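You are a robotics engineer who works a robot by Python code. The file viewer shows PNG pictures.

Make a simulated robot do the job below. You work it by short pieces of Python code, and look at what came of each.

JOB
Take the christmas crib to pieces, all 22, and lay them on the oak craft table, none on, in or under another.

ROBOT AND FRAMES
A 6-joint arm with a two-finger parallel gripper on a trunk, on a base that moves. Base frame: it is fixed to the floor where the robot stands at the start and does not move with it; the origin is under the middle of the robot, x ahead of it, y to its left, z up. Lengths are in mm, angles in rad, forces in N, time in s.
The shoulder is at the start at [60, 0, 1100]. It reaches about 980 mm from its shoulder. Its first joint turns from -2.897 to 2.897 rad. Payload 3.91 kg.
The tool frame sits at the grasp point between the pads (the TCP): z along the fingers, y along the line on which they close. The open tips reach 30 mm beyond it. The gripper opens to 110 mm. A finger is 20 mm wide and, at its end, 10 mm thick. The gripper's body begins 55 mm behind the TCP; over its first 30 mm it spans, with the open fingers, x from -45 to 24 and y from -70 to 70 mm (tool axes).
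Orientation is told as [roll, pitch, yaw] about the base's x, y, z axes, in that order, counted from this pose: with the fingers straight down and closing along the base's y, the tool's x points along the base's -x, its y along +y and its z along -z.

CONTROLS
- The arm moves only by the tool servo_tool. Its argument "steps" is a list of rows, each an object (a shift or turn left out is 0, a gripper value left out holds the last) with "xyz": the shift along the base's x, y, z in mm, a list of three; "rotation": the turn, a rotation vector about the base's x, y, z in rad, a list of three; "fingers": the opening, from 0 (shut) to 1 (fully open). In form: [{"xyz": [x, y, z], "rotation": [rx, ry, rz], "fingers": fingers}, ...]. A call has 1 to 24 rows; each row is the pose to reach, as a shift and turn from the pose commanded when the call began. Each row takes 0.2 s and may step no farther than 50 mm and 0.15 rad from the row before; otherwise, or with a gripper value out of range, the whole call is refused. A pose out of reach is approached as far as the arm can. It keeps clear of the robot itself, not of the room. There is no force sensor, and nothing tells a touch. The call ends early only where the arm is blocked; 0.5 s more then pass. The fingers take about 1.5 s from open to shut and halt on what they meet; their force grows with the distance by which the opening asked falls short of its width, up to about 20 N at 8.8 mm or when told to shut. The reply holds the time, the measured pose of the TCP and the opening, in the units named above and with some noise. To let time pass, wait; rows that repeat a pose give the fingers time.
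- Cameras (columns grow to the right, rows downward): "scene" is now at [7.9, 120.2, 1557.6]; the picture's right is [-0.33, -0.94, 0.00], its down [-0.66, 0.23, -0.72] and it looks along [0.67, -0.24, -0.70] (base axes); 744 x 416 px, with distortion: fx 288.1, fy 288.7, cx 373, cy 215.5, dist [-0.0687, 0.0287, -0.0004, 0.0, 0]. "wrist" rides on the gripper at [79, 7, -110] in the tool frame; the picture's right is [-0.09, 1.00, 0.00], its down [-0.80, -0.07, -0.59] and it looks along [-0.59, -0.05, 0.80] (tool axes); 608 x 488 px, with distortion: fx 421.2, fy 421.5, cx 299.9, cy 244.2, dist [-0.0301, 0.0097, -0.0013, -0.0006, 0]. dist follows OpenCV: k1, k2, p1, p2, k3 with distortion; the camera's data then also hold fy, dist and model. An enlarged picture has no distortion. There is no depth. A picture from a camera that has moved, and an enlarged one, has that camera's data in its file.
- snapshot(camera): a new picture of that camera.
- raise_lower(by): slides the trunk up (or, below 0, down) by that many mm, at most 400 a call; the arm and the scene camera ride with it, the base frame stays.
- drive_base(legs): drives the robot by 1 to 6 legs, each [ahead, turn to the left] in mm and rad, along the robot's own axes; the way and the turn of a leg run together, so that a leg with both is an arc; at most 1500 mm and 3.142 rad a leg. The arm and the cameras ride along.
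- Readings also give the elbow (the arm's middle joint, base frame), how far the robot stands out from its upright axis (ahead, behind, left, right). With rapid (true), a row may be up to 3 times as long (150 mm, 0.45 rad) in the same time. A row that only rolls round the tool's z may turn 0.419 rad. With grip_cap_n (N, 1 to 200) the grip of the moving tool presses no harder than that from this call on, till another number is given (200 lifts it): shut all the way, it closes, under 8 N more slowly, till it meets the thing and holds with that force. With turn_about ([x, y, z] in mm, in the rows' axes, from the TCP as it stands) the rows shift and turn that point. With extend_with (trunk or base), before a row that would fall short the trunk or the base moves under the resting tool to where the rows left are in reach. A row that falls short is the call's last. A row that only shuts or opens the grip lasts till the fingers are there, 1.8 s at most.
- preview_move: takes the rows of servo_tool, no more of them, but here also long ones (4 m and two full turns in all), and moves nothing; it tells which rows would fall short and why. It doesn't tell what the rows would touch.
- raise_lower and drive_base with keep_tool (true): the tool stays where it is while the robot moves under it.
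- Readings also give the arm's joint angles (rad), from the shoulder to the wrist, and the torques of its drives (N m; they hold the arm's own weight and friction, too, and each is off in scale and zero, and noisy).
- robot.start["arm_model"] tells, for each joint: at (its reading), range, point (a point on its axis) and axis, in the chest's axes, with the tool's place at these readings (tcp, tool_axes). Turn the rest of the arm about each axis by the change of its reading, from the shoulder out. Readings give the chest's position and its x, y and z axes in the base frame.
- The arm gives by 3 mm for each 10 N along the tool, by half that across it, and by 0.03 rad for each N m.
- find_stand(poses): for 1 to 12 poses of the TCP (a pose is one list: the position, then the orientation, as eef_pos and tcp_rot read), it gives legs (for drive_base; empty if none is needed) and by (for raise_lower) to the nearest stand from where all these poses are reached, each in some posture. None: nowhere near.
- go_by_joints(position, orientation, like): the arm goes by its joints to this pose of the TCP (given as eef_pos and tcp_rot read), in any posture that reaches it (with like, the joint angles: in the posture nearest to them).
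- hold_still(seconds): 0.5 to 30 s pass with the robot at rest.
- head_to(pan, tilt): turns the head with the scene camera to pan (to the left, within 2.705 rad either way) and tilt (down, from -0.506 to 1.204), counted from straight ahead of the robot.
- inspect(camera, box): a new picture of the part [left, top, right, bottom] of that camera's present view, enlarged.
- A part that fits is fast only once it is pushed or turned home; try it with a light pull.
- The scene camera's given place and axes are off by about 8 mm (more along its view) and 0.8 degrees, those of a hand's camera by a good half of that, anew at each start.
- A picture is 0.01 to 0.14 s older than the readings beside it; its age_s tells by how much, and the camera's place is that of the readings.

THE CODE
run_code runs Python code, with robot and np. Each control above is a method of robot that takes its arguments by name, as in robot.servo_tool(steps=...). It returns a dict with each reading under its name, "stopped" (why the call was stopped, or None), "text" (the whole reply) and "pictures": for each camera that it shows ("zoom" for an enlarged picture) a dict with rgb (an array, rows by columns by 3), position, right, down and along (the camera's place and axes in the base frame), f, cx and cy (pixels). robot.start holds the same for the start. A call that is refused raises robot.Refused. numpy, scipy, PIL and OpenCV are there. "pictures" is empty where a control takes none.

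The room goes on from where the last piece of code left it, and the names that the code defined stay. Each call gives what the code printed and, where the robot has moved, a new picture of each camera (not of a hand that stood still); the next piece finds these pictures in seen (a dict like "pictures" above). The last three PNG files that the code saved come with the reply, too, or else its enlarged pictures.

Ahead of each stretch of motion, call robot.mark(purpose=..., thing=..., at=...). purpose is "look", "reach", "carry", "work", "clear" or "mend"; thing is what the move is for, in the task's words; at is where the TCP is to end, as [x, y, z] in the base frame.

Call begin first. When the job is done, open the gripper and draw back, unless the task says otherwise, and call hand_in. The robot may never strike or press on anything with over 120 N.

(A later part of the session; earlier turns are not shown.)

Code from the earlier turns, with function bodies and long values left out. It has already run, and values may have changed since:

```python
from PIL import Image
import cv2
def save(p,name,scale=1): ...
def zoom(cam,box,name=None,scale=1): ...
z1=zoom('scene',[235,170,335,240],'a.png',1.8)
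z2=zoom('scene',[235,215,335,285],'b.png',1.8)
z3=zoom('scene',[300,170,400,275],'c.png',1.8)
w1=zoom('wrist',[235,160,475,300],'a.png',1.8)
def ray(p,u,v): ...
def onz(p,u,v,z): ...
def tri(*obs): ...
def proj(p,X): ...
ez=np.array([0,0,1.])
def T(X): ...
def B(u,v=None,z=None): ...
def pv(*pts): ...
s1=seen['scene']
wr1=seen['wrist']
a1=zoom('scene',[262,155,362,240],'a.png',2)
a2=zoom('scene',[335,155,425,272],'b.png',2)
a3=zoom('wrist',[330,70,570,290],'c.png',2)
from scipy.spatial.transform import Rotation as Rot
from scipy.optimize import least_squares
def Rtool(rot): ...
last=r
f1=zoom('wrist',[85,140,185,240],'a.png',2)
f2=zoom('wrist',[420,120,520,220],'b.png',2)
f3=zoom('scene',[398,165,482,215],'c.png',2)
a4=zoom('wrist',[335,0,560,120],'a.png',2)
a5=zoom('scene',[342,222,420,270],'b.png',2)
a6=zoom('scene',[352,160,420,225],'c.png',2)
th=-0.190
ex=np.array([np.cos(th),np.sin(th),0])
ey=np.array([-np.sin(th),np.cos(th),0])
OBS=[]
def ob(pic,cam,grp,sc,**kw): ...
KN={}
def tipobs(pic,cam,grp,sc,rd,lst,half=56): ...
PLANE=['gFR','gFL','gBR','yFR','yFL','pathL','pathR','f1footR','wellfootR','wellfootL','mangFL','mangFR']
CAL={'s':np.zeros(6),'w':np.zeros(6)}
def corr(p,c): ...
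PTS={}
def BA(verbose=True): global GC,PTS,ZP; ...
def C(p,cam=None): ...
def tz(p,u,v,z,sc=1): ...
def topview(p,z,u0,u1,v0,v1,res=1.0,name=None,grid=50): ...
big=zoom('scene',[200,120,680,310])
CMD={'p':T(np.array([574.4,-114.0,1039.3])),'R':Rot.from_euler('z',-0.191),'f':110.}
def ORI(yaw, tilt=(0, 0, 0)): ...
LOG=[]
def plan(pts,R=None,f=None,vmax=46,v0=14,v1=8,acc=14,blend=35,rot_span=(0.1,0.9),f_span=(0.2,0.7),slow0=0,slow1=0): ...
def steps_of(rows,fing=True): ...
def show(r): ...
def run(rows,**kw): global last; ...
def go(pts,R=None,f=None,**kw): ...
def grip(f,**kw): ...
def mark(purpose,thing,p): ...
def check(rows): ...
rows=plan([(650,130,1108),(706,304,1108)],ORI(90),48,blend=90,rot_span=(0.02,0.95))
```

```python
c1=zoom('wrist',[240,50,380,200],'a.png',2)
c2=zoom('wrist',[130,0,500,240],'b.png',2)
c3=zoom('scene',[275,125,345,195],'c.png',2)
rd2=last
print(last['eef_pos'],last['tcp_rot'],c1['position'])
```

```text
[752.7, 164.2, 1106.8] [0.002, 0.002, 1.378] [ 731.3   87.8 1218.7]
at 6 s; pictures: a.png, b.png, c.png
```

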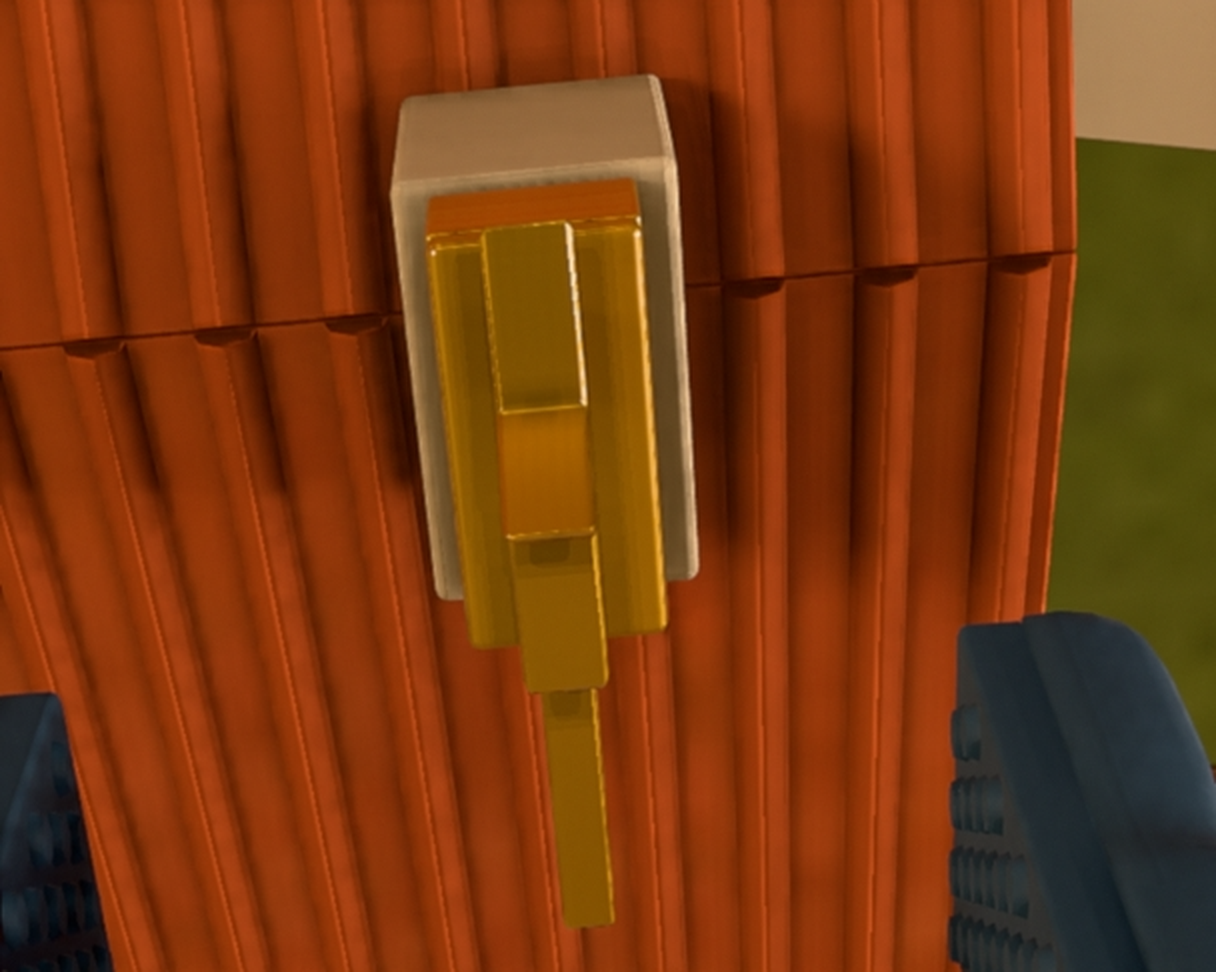

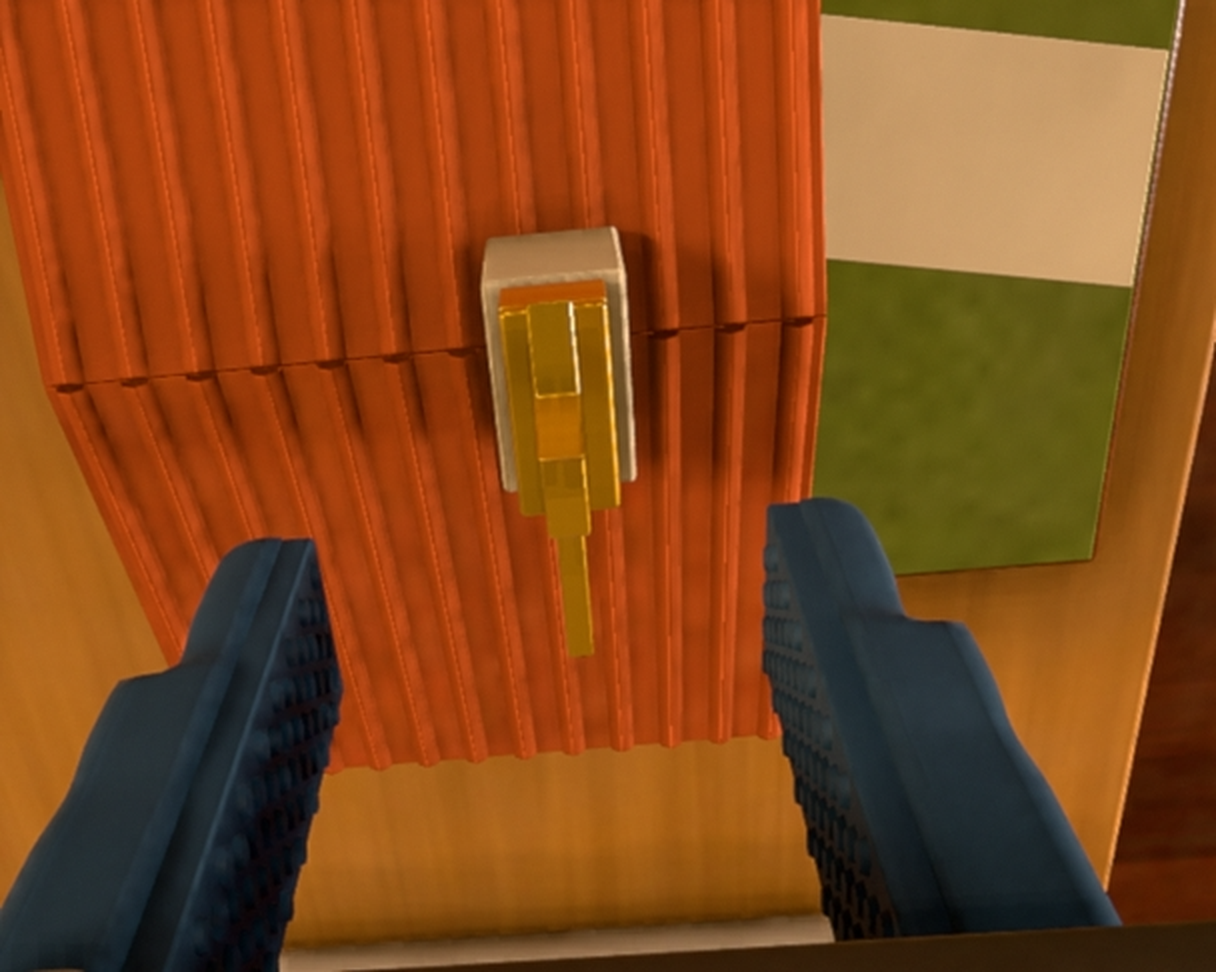

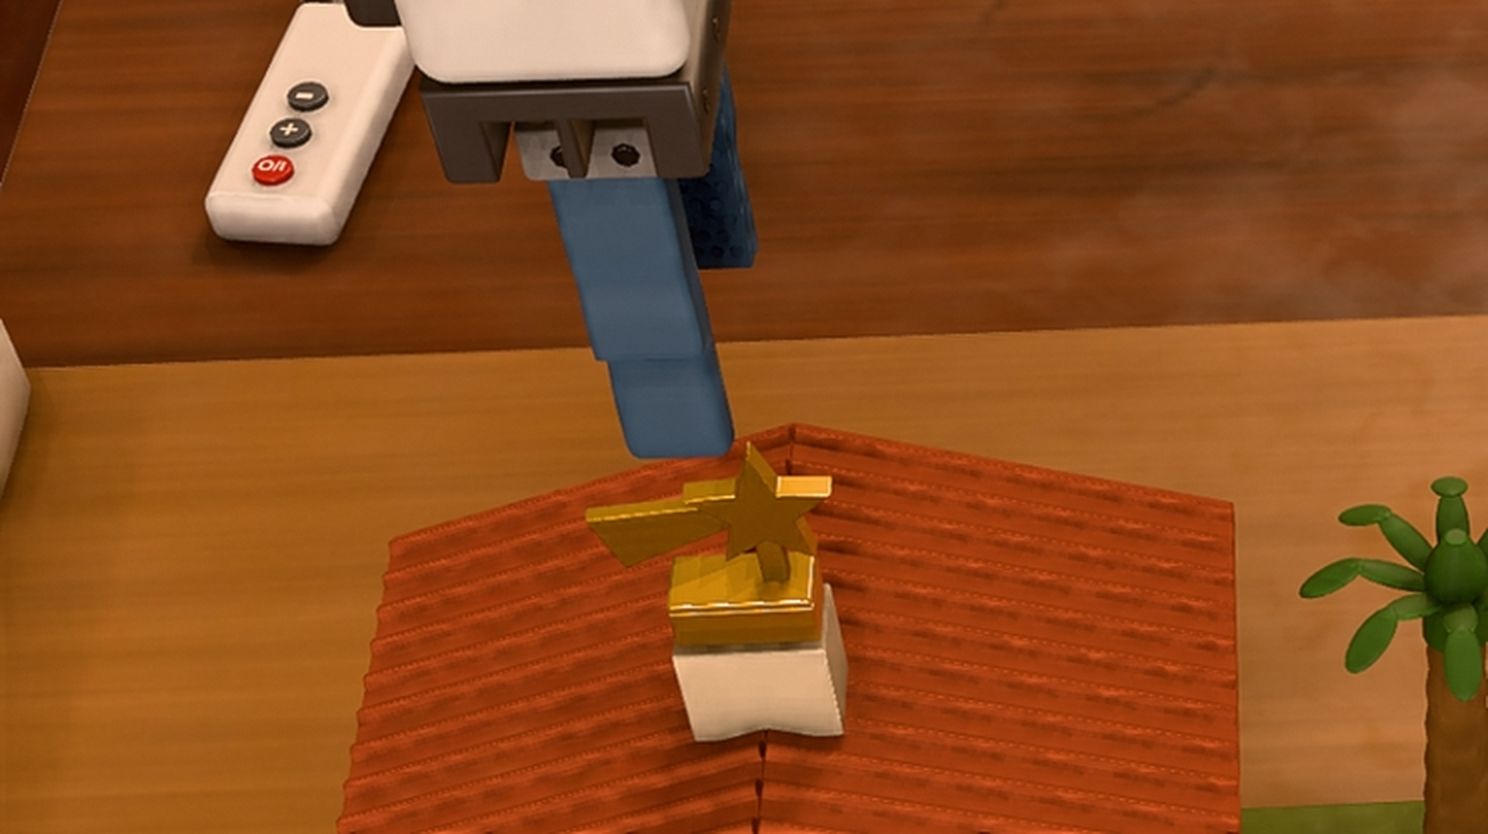

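```python
ob(c1,'w','w2',2,chFR=(656,74),chtFR=(676,160),chtFL=(698,578),chtBR=(391,185),sbFR=(641,222),sbFL=(667,630),sbBR=(428,244),sbBL=(472,648),tail=(615,925),startip=(592,533))
ob(c2,'w','w2',2,ridgeB=(48,387),pFL=(1131,287),pFR=(1167,50),gFL=(1091,558))
ob(a1,'s','s1',2,ridgeB=(765,57)); ob(a2,'s','s1',2,pFL=(174,797),pFR=(325,789)); ob(z2,'s','s0',1.8,pFL=(534,607),pFR=(743,580))
ob(c3,'s','s2',2,chtFL=(672,657),chtFR=(826,652),chtBR=(828,586),sbFL=(670,612),sbFR=(812,607),sbBR=(814,552),sbBL=(673,558),tail=(586,518),startip=(749,452),ridgeB=(794,424),roofBR=(1232,504),roofBL=(391,540),chFL=(693,741),chFR=(843,736),palmtop=(1457,537))
tipobs(c3,'s','s2',2,rd2,{(10,-1):(752,266)},half=47.4/2+1)
tipobs(c2,'w','w2',2,rd2,{(10,-1):(314,539),(-10,-1):(343,688),(10,1):(768,506)},half=47.4/2+1)
PLANE+=['pFL','pFR']
BA(['sbFL','sbFR','sbBL','sbBR','chtFL','chtFR','chtBR','chFL','chFR','startip','tail','ridgeB','gable','roofFL','roofFR','roofBR','roofBL','gFL','gFR','gBR','beamL','beamR','palmtop'])
```

```text
cal s [-0.92  3.35 -0.59] [0.3  0.15 0.1 ] w [0.44 4.78 5.94] [ 0.06  0.24 -0.34] S [ 1.27 -0.58  0.  ] zp 806.1975177863593 +- 1.9309099768002684 rms 0.33624841622801677
beamL [665.34 399.11 915.9 ] [6.47 1.74 6.68]
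beamR [668.52 210.41 913.51] [5.91 0.91 6.51]
chFL [698.44 322.35 969.43] [5.91 0.93 5.75]
chFR [696.19 287.93 971.32] [0.74 0.61 1.3 ]
chtBR [717.7  288.13 998.16] [0.76 0.65 1.52]
chtFL [695.59 321.25 999.81] [0.73 0.74 1.4 ]
chtFR [695.66 287.68 999.54] [0.7  0.63 1.4 ]
gBR [816.54  29.4  806.17] [1.94 1.3  2.  ]
gFL [543.27 439.78 806.13] [1.35 1.24 1.98]
gFR [544.51  28.71 806.16] [0.98 0.87 1.99]
gable [661.11 304.91 970.9 ] [6.07 0.93 5.98]
palmtop [787.2  142.82 938.83] [7.09 1.73 6.66]
ridgeB [798.11 305.46 974.95] [1.53 0.84 2.13]
roofBL [796.21 411.62 943.39] [8.34 1.79 7.09]
roofBR [802.09 199.58 939.6 ] [7.52 1.29 6.79]
roofFL [658.14 409.89 942.3 ] [6.36 1.83 6.37]
roofFR [661.32 198.98 939.58] [5.7  0.93 6.14]
sbBL [ 714.3   320.56 1012.05] [0.77 0.76 1.43]
sbBR [ 714.46  288.94 1011.94] [0.73 0.64 1.45]
sbFL [ 698.58  320.6  1010.96] [0.72 0.69 1.18]
sbFR [ 698.76  289.06 1010.34] [0.69 0.59 1.17]
startip [ 703.55  295.7  1053.25] [0.67 0.63 1.13]
tail [ 704.21  333.72 1035.31] [0.72 0.74 1.13]
at 6 s; pictures: none, as the robot has not moved
```

```python
def err(): return T(last['eef_pos'])-CMD['p']
tgt=np.array([706.5,304.8,1032.5])
mark('reach','star',tgt)
go([tgt-err()*[1,1,1]],f=30,vmax=30,v1=6)
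grip(0)
g1=zoom('wrist',[220,90,400,260],'a.png',1.5)
g2=zoom('scene',[280,140,345,195],'b.png',1.5)
```

```text
t=7.0 p=[ 706.14  305.87 1034.1 ] err=[1.79 0.46 0.4 ] dR=[-0.11  0.11 -0.16] w=29.5 tq=[-0.13, -21.09, -0.07, -6.93, -0.04, -0.11, -0.01] trunk=85.0 stop=None
t=7.8 p=[ 706.22  305.98 1034.  ] err=[1.87 0.58 0.3 ] dR=[-0.11  0.11 -0.16] w=15.9 tq=[0.21, -20.36, -0.16, -7.0, -0.05, -0.07, -0.01] trunk=85.0 stop=None
at 8 s; pictures: scene, wrist, a.png, b.png
```

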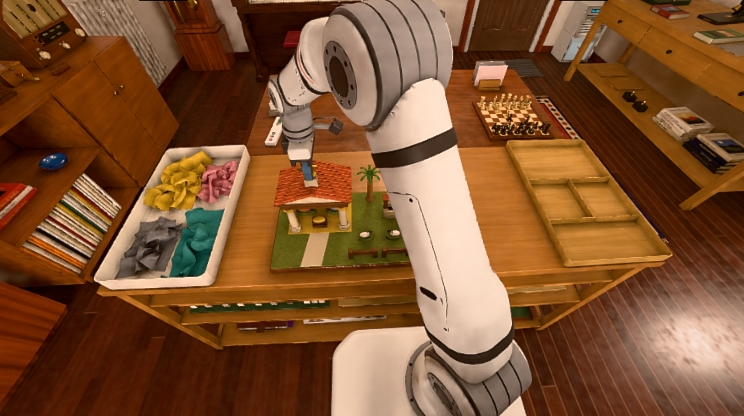

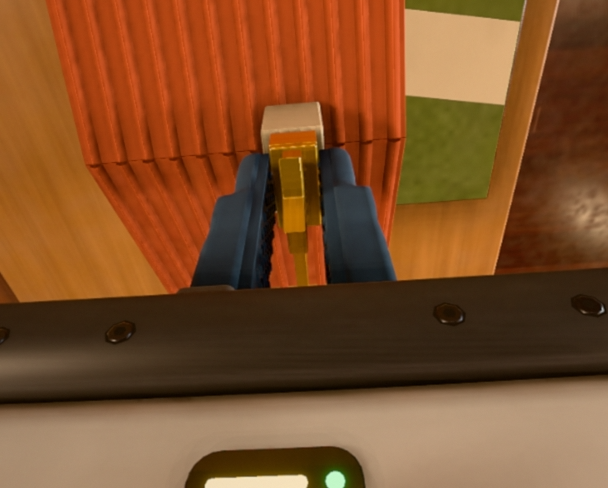

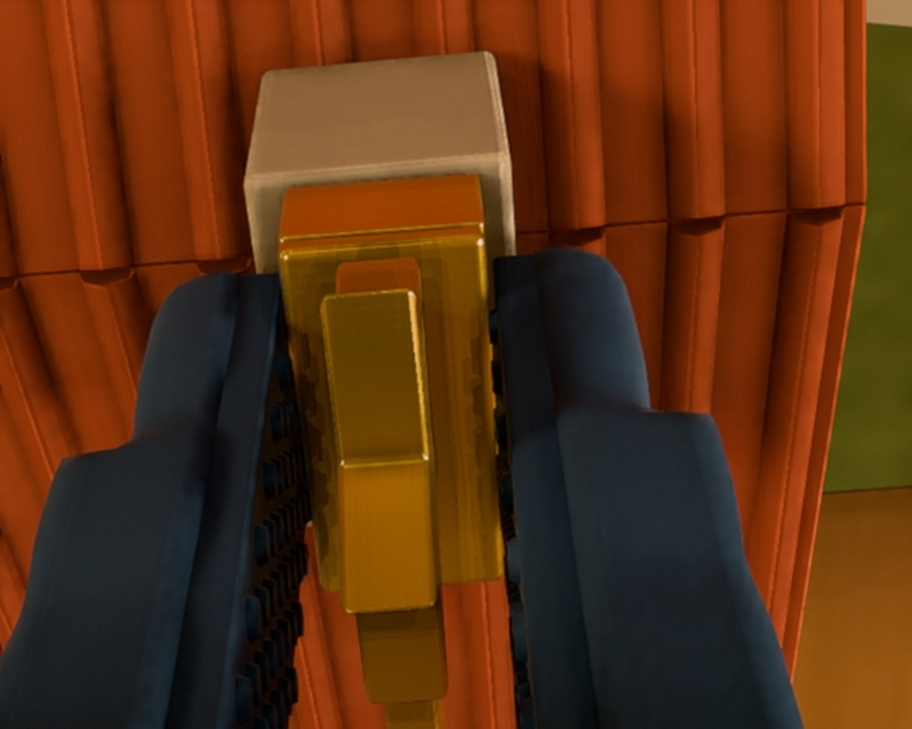

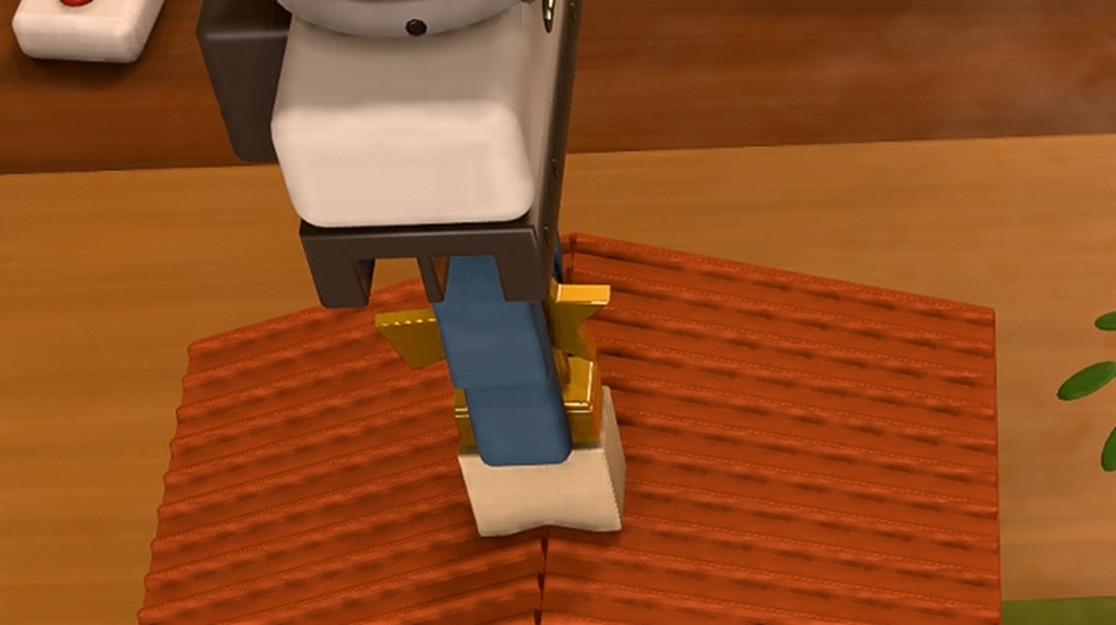

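```python
rd3=last
mark('work','star: pull it off its studs',CMD['p']+[0,0,28])
go([CMD['p']+[0,0,28]],v0=4,slow0=10,vmax=15,v1=10)
g3=zoom('wrist',[220,70,400,260],'a.png',1.5)
g4=zoom('scene',[270,130,355,215],'b.png',1.5)
```

```text
t=9.3 p=[ 705.33  306.93 1061.7 ] err=[0.97 1.53 0.  ] dR=[-0.11  0.11 -0.16] w=15.8 tq=[0.03, -19.92, 0.0, -7.49, -0.02, -0.04, -0.01] trunk=85.0 stop=None
at 9 s; pictures: scene, wrist, a.png, b.png
```

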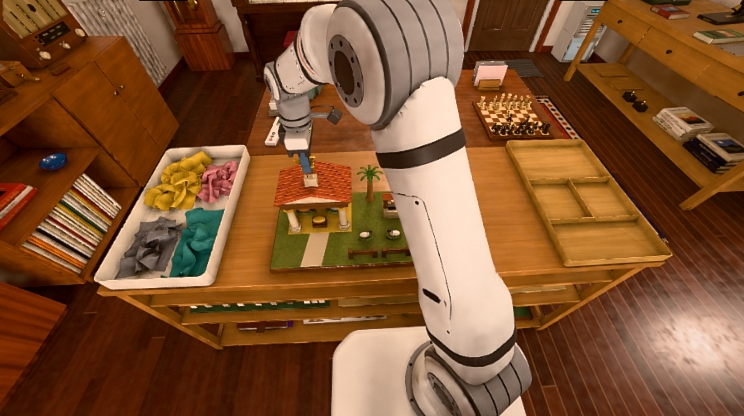

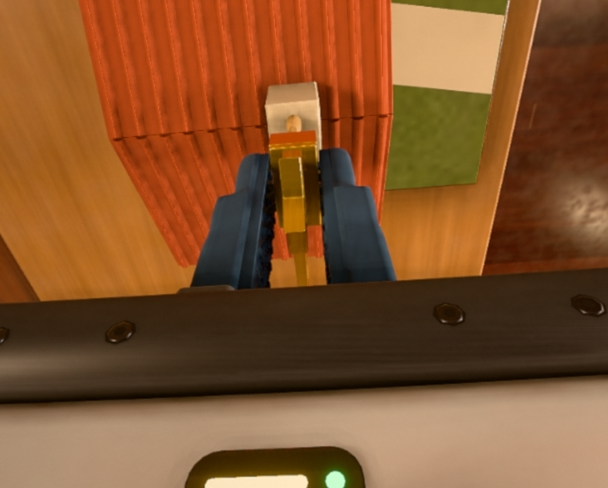

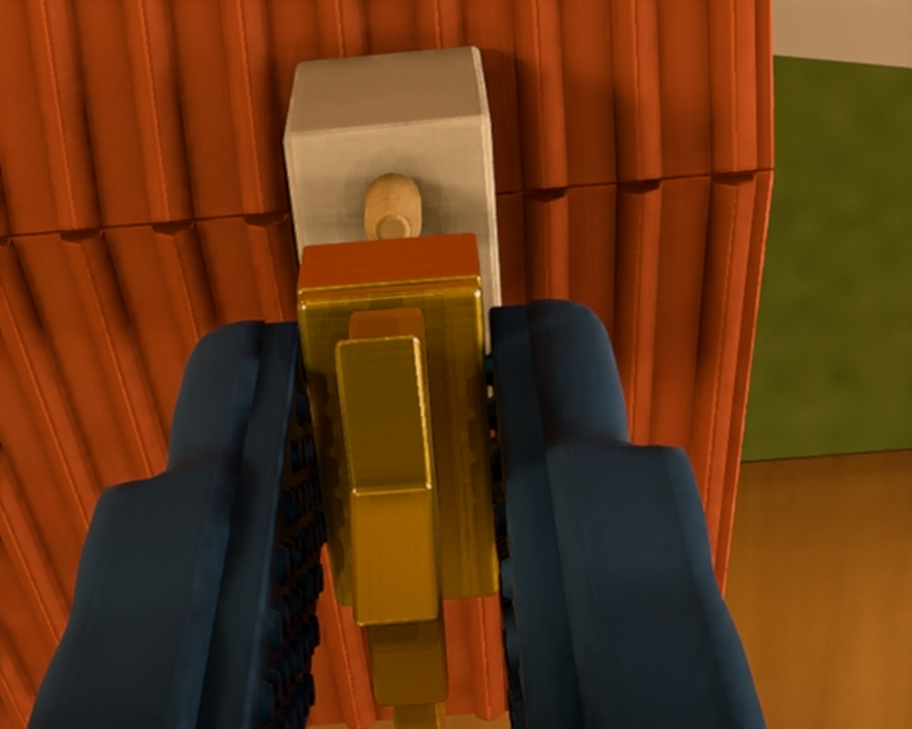

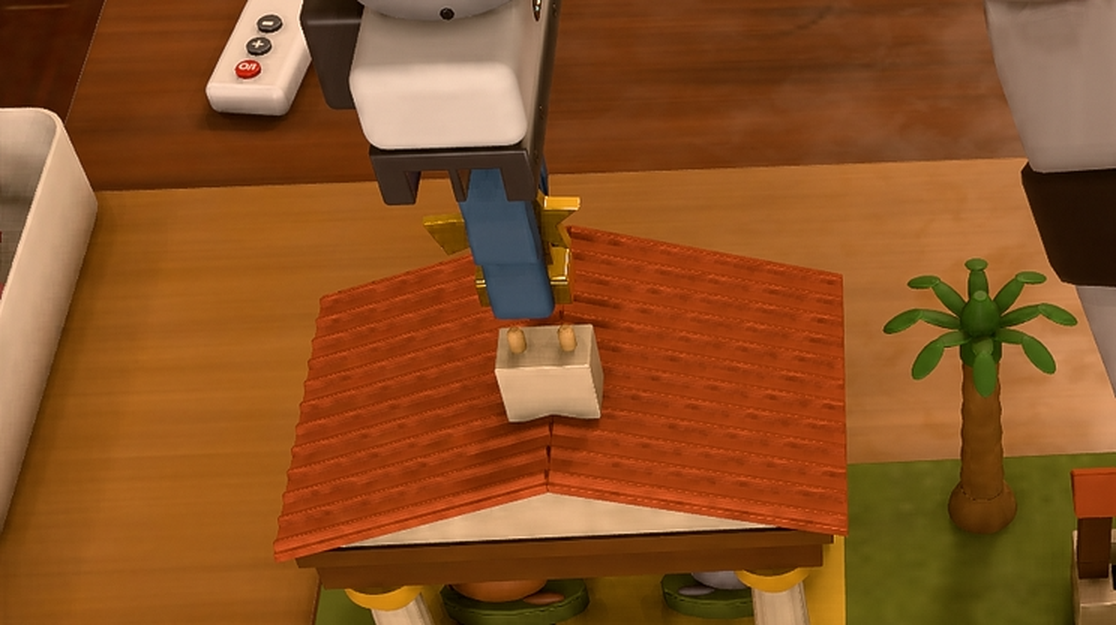

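```python
e1=zoom('wrist',[430,0,600,280],'a.png',2)
e2=zoom('scene',[255,245,335,300],'b.png',2)
e3=zoom('wrist',[0,150,140,310],'c.png',2)
```

```text
at 9 s; pictures: a.png, b.png, c.png
```

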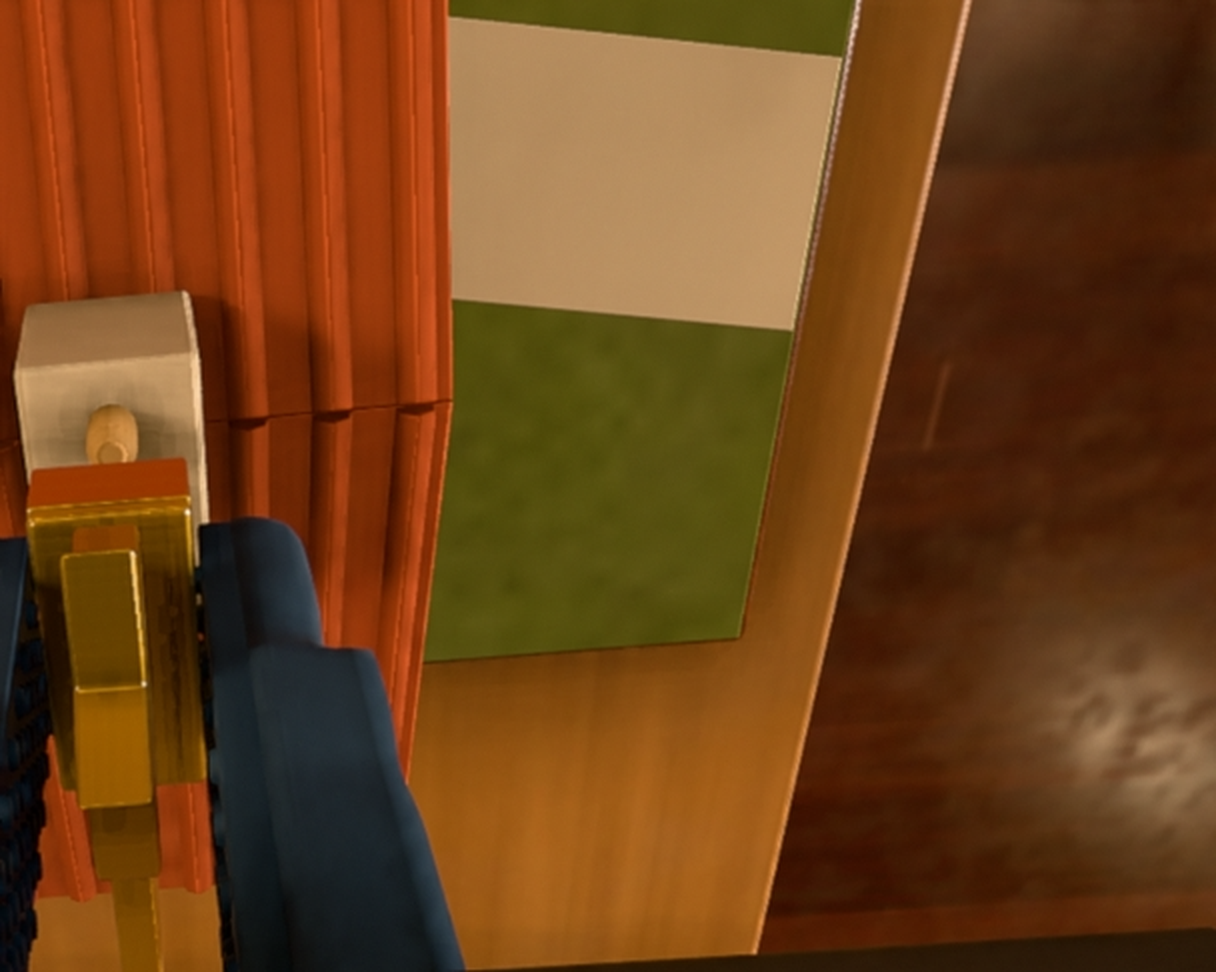

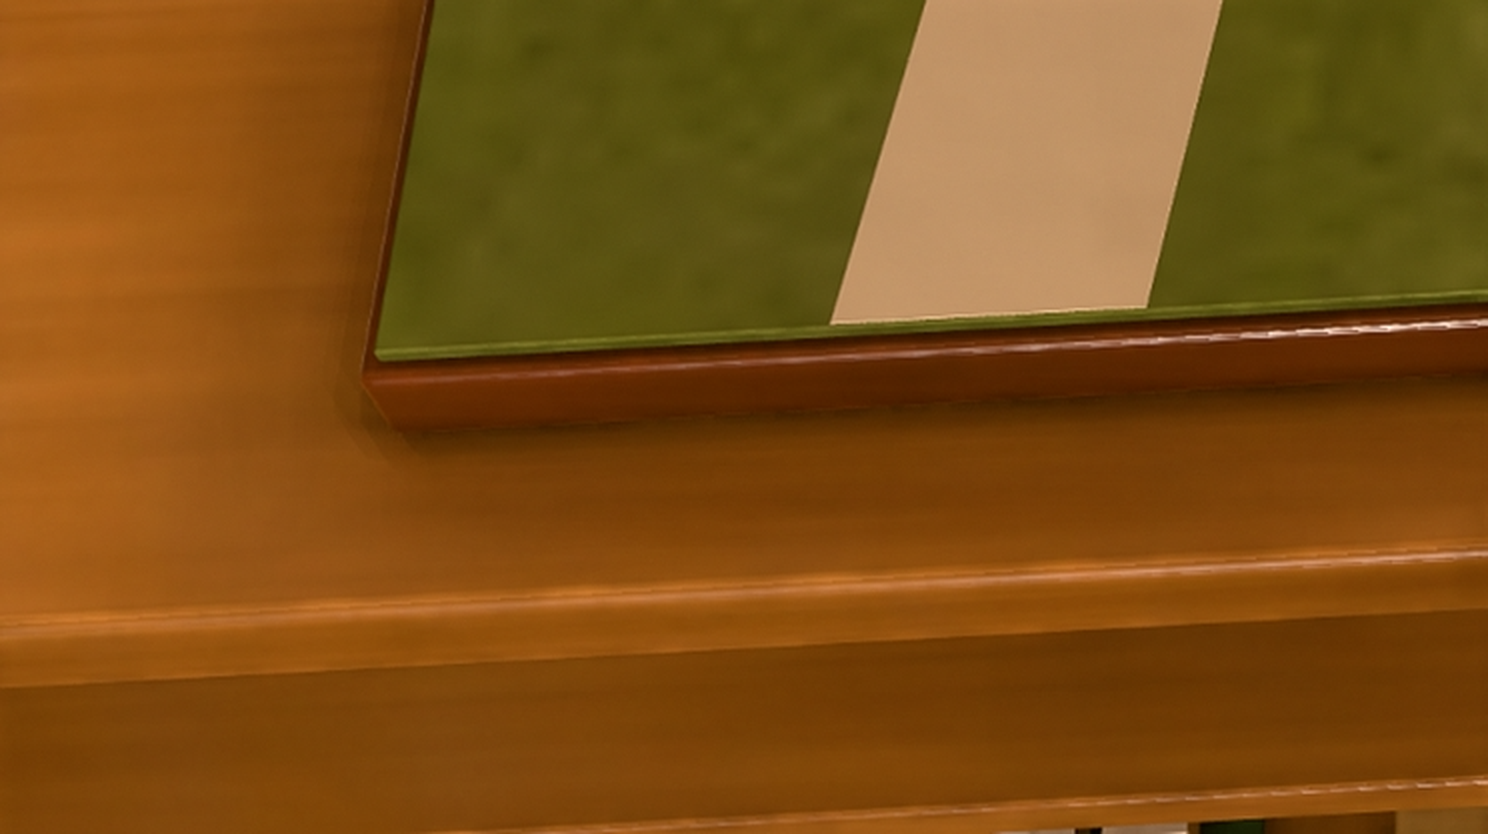

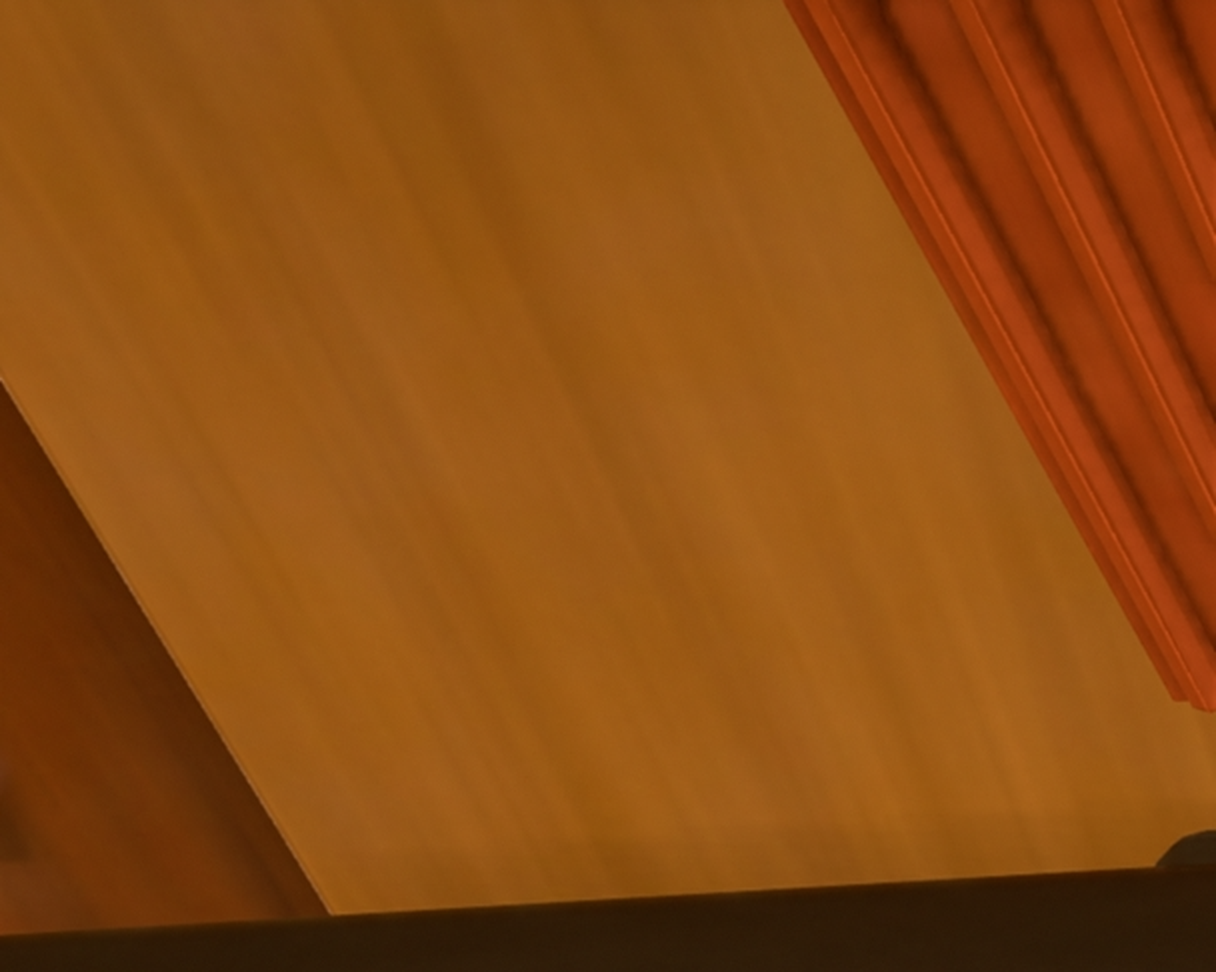

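```python
ob(e1,'w','w4',2,pFL=(791,330),pFR=(840,57),gFL=(740,637),chFR=(187,291),chtFR=(199,354),chtBR=(17,369))
ob(e2,'s','s4',2,pFL=(831,324),pFR=(1147,307),gFL=(377,352))
BA(['gFL','pFL','pFR','chtFR'])
for z in (778,782,786,790):
    print(z,'front w',tz(e1,884,400,z,2)[:2],tz(e1,757,950,z,2)[:2],'s',tz(e2,900,580,z,2)[:2],tz(e2,100,622,z,2)[:2],'back w',tz(e3,0,379,z,2)[:2],tz(e3,331,914,z,2)[:2],'s',tz(c3,30,367,z,2)[:2],tz(c3,500,350,z,2)[:2],'plate bottom',tz(e2,900,406,z,2)[:2],tz(w1,500,213,z,1.8)[:2])
for z in (800,802,804): print(z,'rim',tz(e2,900,350,z,2),tz(w1,500,267,z,1.8),tz(e1,821,200,z,2))
```

```text
cal s [-0.46  2.91 -1.51] [0.26 0.1  0.11] w [0.39 4.84 5.88] [ 0.1   0.27 -0.35] S [ 1.28 -0.66  0.  ] zp 805.9431884989747 +- 1.832172890343598 rms 0.33223039158193496
chtFR [695.87 288.14 999.44] [0.55 0.58 1.36]
gFL [543.24 440.51 805.95] [1.1  1.08 1.89]
pFL [544.58 354.87 805.95] [0.94 0.83 1.86]
pFR [544.9  294.63 805.92] [0.87 0.71 1.84]
778 front w [503.71 386.78] [504.18 586.05] s [504.55 343.42] [504.43 493.82] back w [1064.95  450.26] [1065.02  585.06] s [1062.77  612.42] [1062.66  455.11] plate bottom [540.92 346.59] [543.54 115.33]
782 front w [505.7  385.24] [506.17 582.48] s [502.74 342.51] [502.62 492.12] back w [1061.24  448.07] [1061.3  581.5] s [1058.05  610.1 ] [1057.93  453.62] plate bottom [538.92 345.66] [541.5  114.62]
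786 front w [507.7  383.69] [508.16 578.91] s [500.93 341.6 ] [500.81 490.43] back w [1057.52  445.88] [1057.59  577.94] s [1053.32  607.78] [1053.21  452.12] plate bottom [536.92 344.74] [539.46 113.92]
790 front w [509.69 382.15] [510.15 575.34] s [499.12 340.69] [499.   488.73] back w [1053.81  443.69] [1053.87  574.38] s [1048.6   605.47] [1048.48  450.63] plate bottom [534.93 343.81] [537.42 113.22]
800 rim [541.71 342.52 800.  ] [544.64 113.61 800.  ] [540.76 327.37 800.  ]
802 rim [540.68 342.06 802.  ] [543.55 113.25 802.  ] [541.62 326.87 802.  ]
804 rim [539.64 341.59 804.  ] [542.46 112.88 804.  ] [542.48 326.37 804.  ]
at 9 s; pictures: none, as the robot has not moved
```

```python
ZT=780.
pl=np.array([925,-75,ZT+34.6-1])
rows=plan([(830,70,1050),(925,-75,900),pl],blend=80,v1=5,slow1=6)
check(rows)
mark('carry','star',pl)
run(rows)
h1=zoom('wrist',[220,70,400,260],'a.png',1.5)
```

```text
16 every row is in reach
t=12.8 p=[926.21 -75.43 813.9 ] err=[ 1.21 -0.43  0.3 ] dR=[-0.11  0.11 -0.16] w=15.8 tq=[0.52, -29.0, -0.08, -7.19, 0.01, -0.04, -0.01] trunk=85.0 stop=None
at 13 s; pictures: scene, wrist, a.png
```

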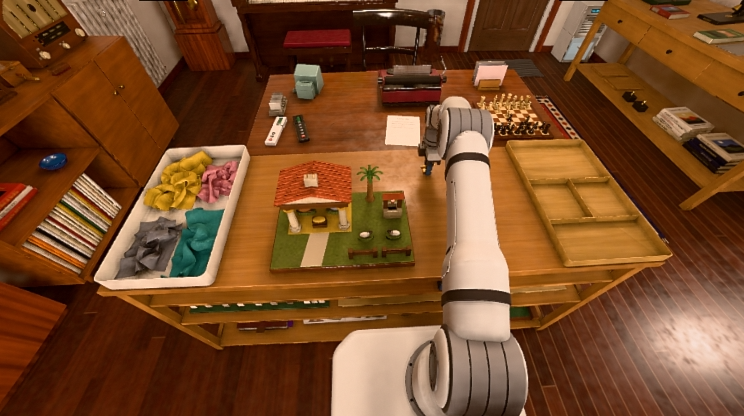

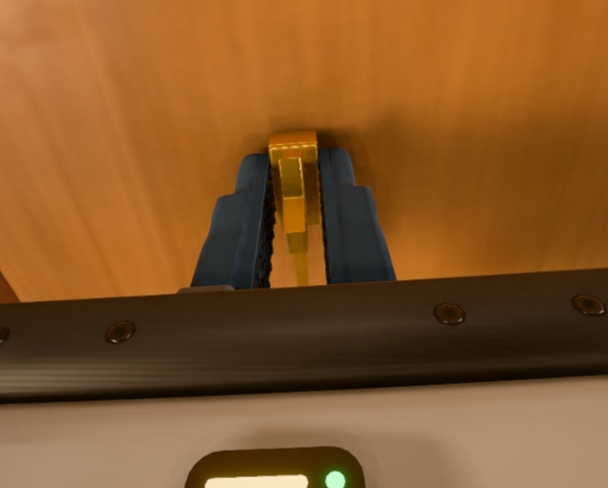

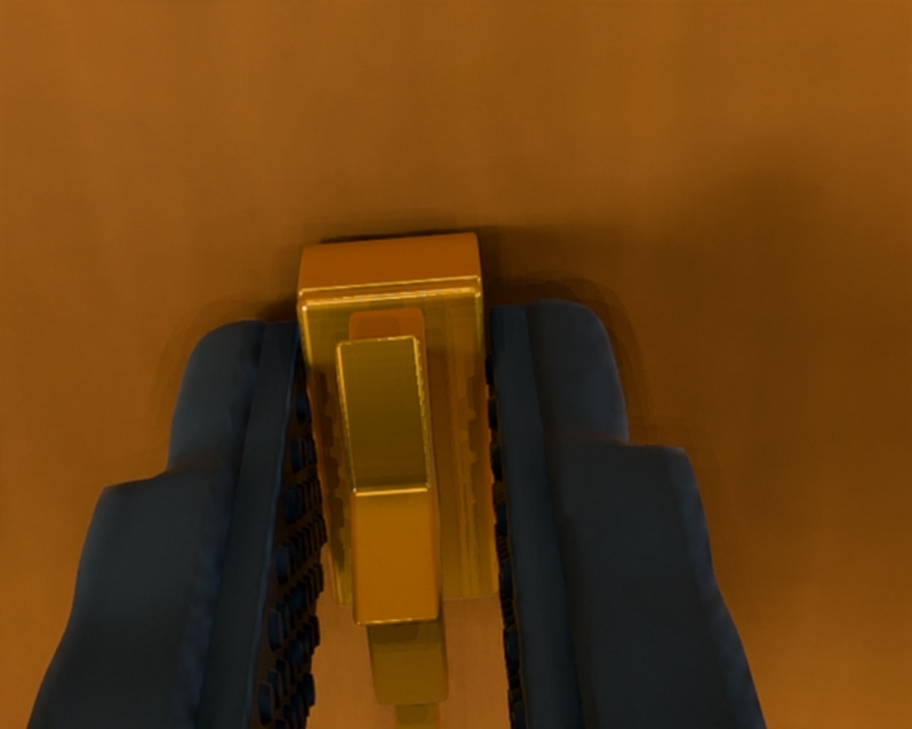

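```python
def feats(r):
    q=r['joint angles'];a_up=np.radians(76.9)-(q[1]-0.135);a_f=np.radians(-41.65)-(q[1]+q[3]-2.3986)
    return np.cos(a_up),np.sin(a_up),np.cos(a_f),np.sin(a_f)
for r_ in [robot.start]+LOG:
    f_=feats(r_);t_=r_['joint torques'];print(np.array(f_),t_[1],t_[3],t_[3]/f_[2],(t_[1]-t_[3]),(t_[1]-t_[3])/f_[0])
run([(CMD['p']+[0,0,-1.5],CMD['R'],0)])
r_=last;f_=feats(r_);t_=r_['joint torques'];print(np.array(f_),t_[1],t_[3],t_[3]/f_[2],(t_[1]-t_[3]),(t_[1]-t_[3])/f_[0])
```

```text
[ 0.23  0.97  0.75 -0.66] -11.06 -5.9 -7.8917410058151205 -5.16 -22.864514365812045
[ 0.54  0.84  0.94 -0.34] -19.75 -7.47 -7.944399622226946 -12.280000000000001 -22.876361784639464
[ 0.6   0.8   0.87 -0.49] -21.09 -6.93 -7.955328737226016 -14.16 -23.658808770674362
[ 0.6   0.8   0.87 -0.49] -20.36 -7.0 -8.035685593157591 -13.36 -22.322152907924398
[ 0.57  0.82  0.9  -0.44] -19.92 -7.49 -8.327483808142826 -12.430000000000001 -21.678075322560247
[ 0.97  0.24  0.88 -0.48] -29.0 -7.19 -8.203423959778481 -21.81 -22.493543187512177
t=13.0 p=[926.06 -75.67 813.9 ] err=[ 1.06 -0.67  1.8 ] dR=[-0.11  0.   -0.16] w=15.8 tq=[-0.2, -26.66, -0.05, -5.62, -0.04, 0.23, 0.02] trunk=85.0 stop=None
[ 0.97  0.24  0.87 -0.48] -26.66 -5.62 -6.426305943432156 -21.04 -21.69941075952573
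at 13 s; pictures: scene, wrist
```

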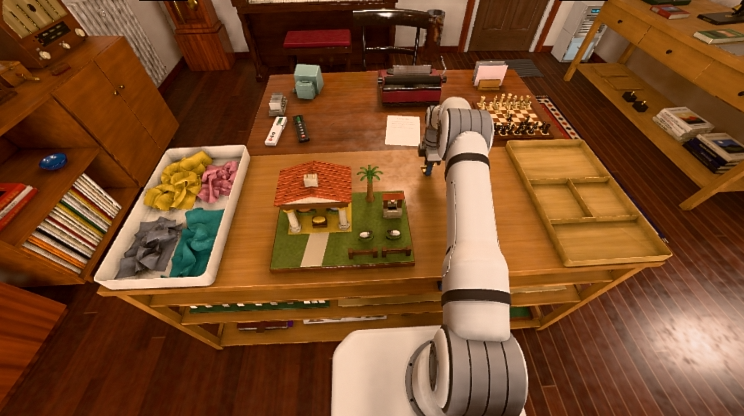

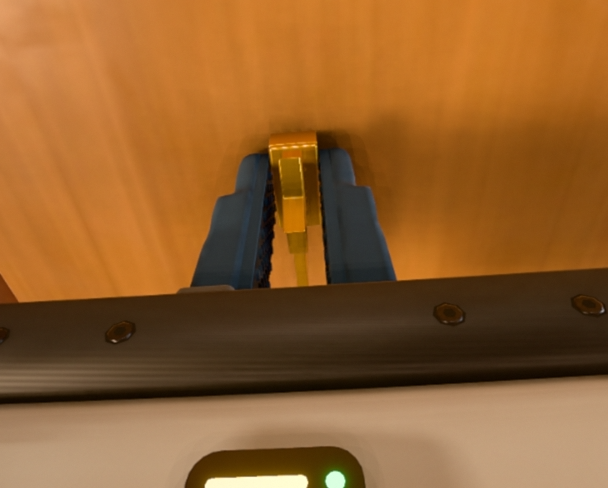

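```python
ZT=779.3
def force(r):
    cu,su,cf,sf=feats(r);t=r['joint torques']
    y=np.array([(t[3]+8.05*cf)/0.2,(t[1]+8.05*cf+22.6*cu)/0.6]);a=np.array([0.3715*cf/0.2,(0.3715*cf+0.4017*cu)/0.6])
    return float(a@y/(a@a))
def show(r):
    p=T(r['eef_pos']);dR=(Rot.from_euler('xyz',r['tcp_rot'])*CMD['R'].inv()).as_rotvec()
    print(f"t={r['time_s']} p={p} err={p-CMD['p']} dR={np.degrees(T(dR))} w={r['grip_width']} Fup={force(r):.1f} trunk={r['trunk travel left (down, up)'][1]} stop={r['stopped']}")
E=np.array([1.3,0.2,0.2])
mark('clear','star',CMD['p']+[0,0,70])
grip(40)
tgt=np.array([706.7,304.8,1009.5])-E
p=CMD['p']
rows=plan([p+[0,0,110],(830,90,1065),(tgt[0],tgt[1],1070),tgt],f=42,blend=45,v1=6)
check(rows)
mark('reach','roof',tgt)
run(rows)
grip(0)
i1=zoom('wrist',[180,60,420,260],'a.png',1.5)
i2=zoom('scene',[405,150,455,190],'b.png',1.2)
```

```text
t=13.8 p=[925.49 -74.86 810.9 ] err=[ 0.49  0.14 -1.2 ] dR=[-0.11  0.   -0.16] w=39.6 Fup=-0.3 trunk=85.0 stop=None
16 every row is in reach
t=17.4 p=[ 706.55  305.84 1008.  ] err=[ 1.15  1.24 -1.3 ] dR=[-0.11  0.23 -0.28] w=41.5 Fup=-0.9 trunk=85.0 stop=None
t=18.2 p=[ 706.71  306.08 1008.4 ] err=[ 1.31  1.48 -0.9 ] dR=[-0.11  0.11 -0.16] w=21.6 Fup=0.5 trunk=85.0 stop=None
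at 18 s; pictures: scene, wrist, a.png, b.png
```

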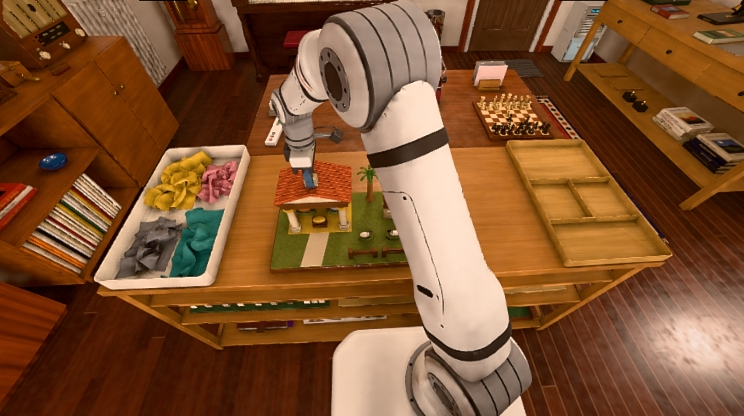

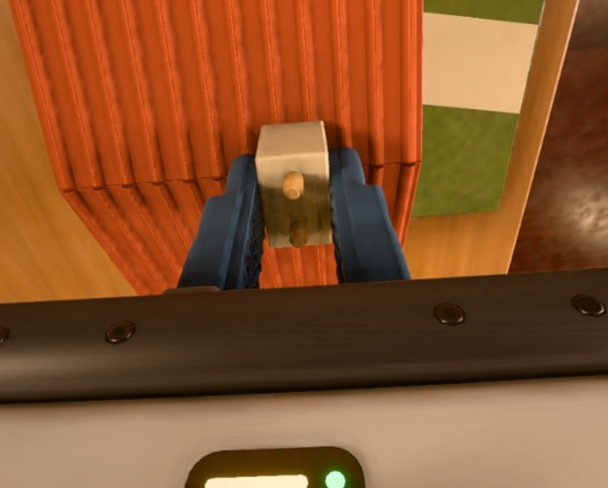

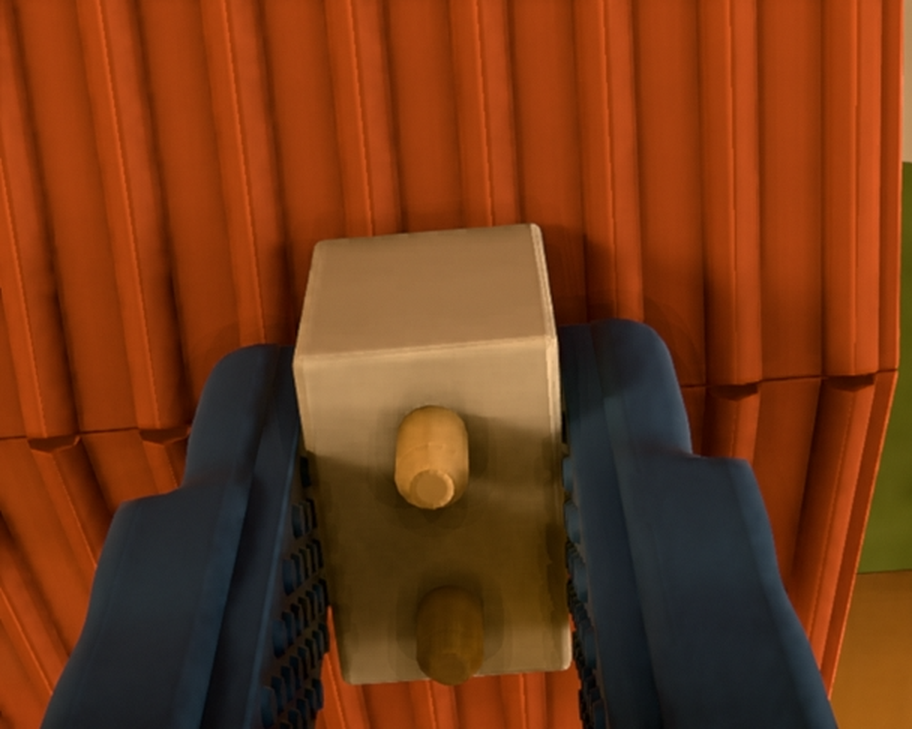

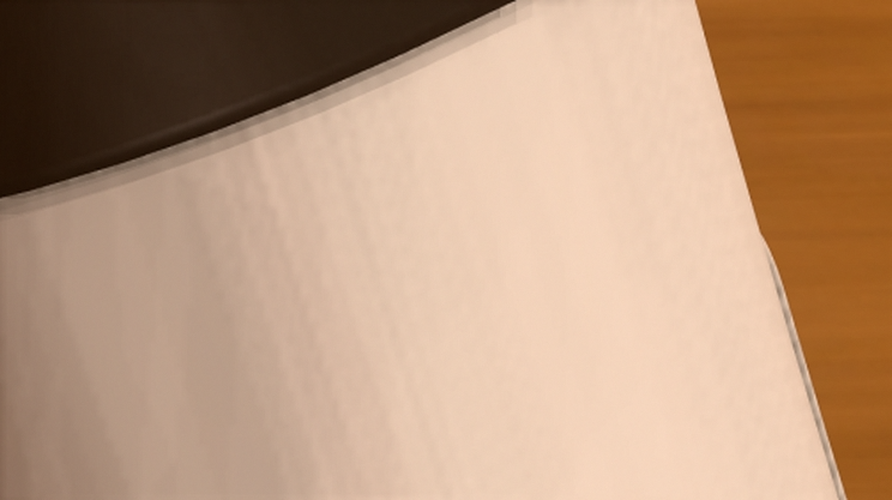

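```python
zg=T(last['eef_pos'])[2]
mark('work','roof: pull it off its studs',CMD['p']+[0,0,26])
go([CMD['p']+[0,0,26]],v0=3,slow0=14,vmax=10,v1=8)
i3=zoom('wrist',[180,60,420,260],'a.png',1.5)
i4=zoom('scene',[262,150,362,240],'b.png',2)
```

```text
t=20.0 p=[ 707.1   305.13 1035.6 ] err=[1.7  0.53 0.3 ] dR=[-0.11  0.23 -0.16] w=21.6 Fup=-2.3 trunk=85.0 stop=None
at 20 s; pictures: scene, wrist, a.png, b.png
```

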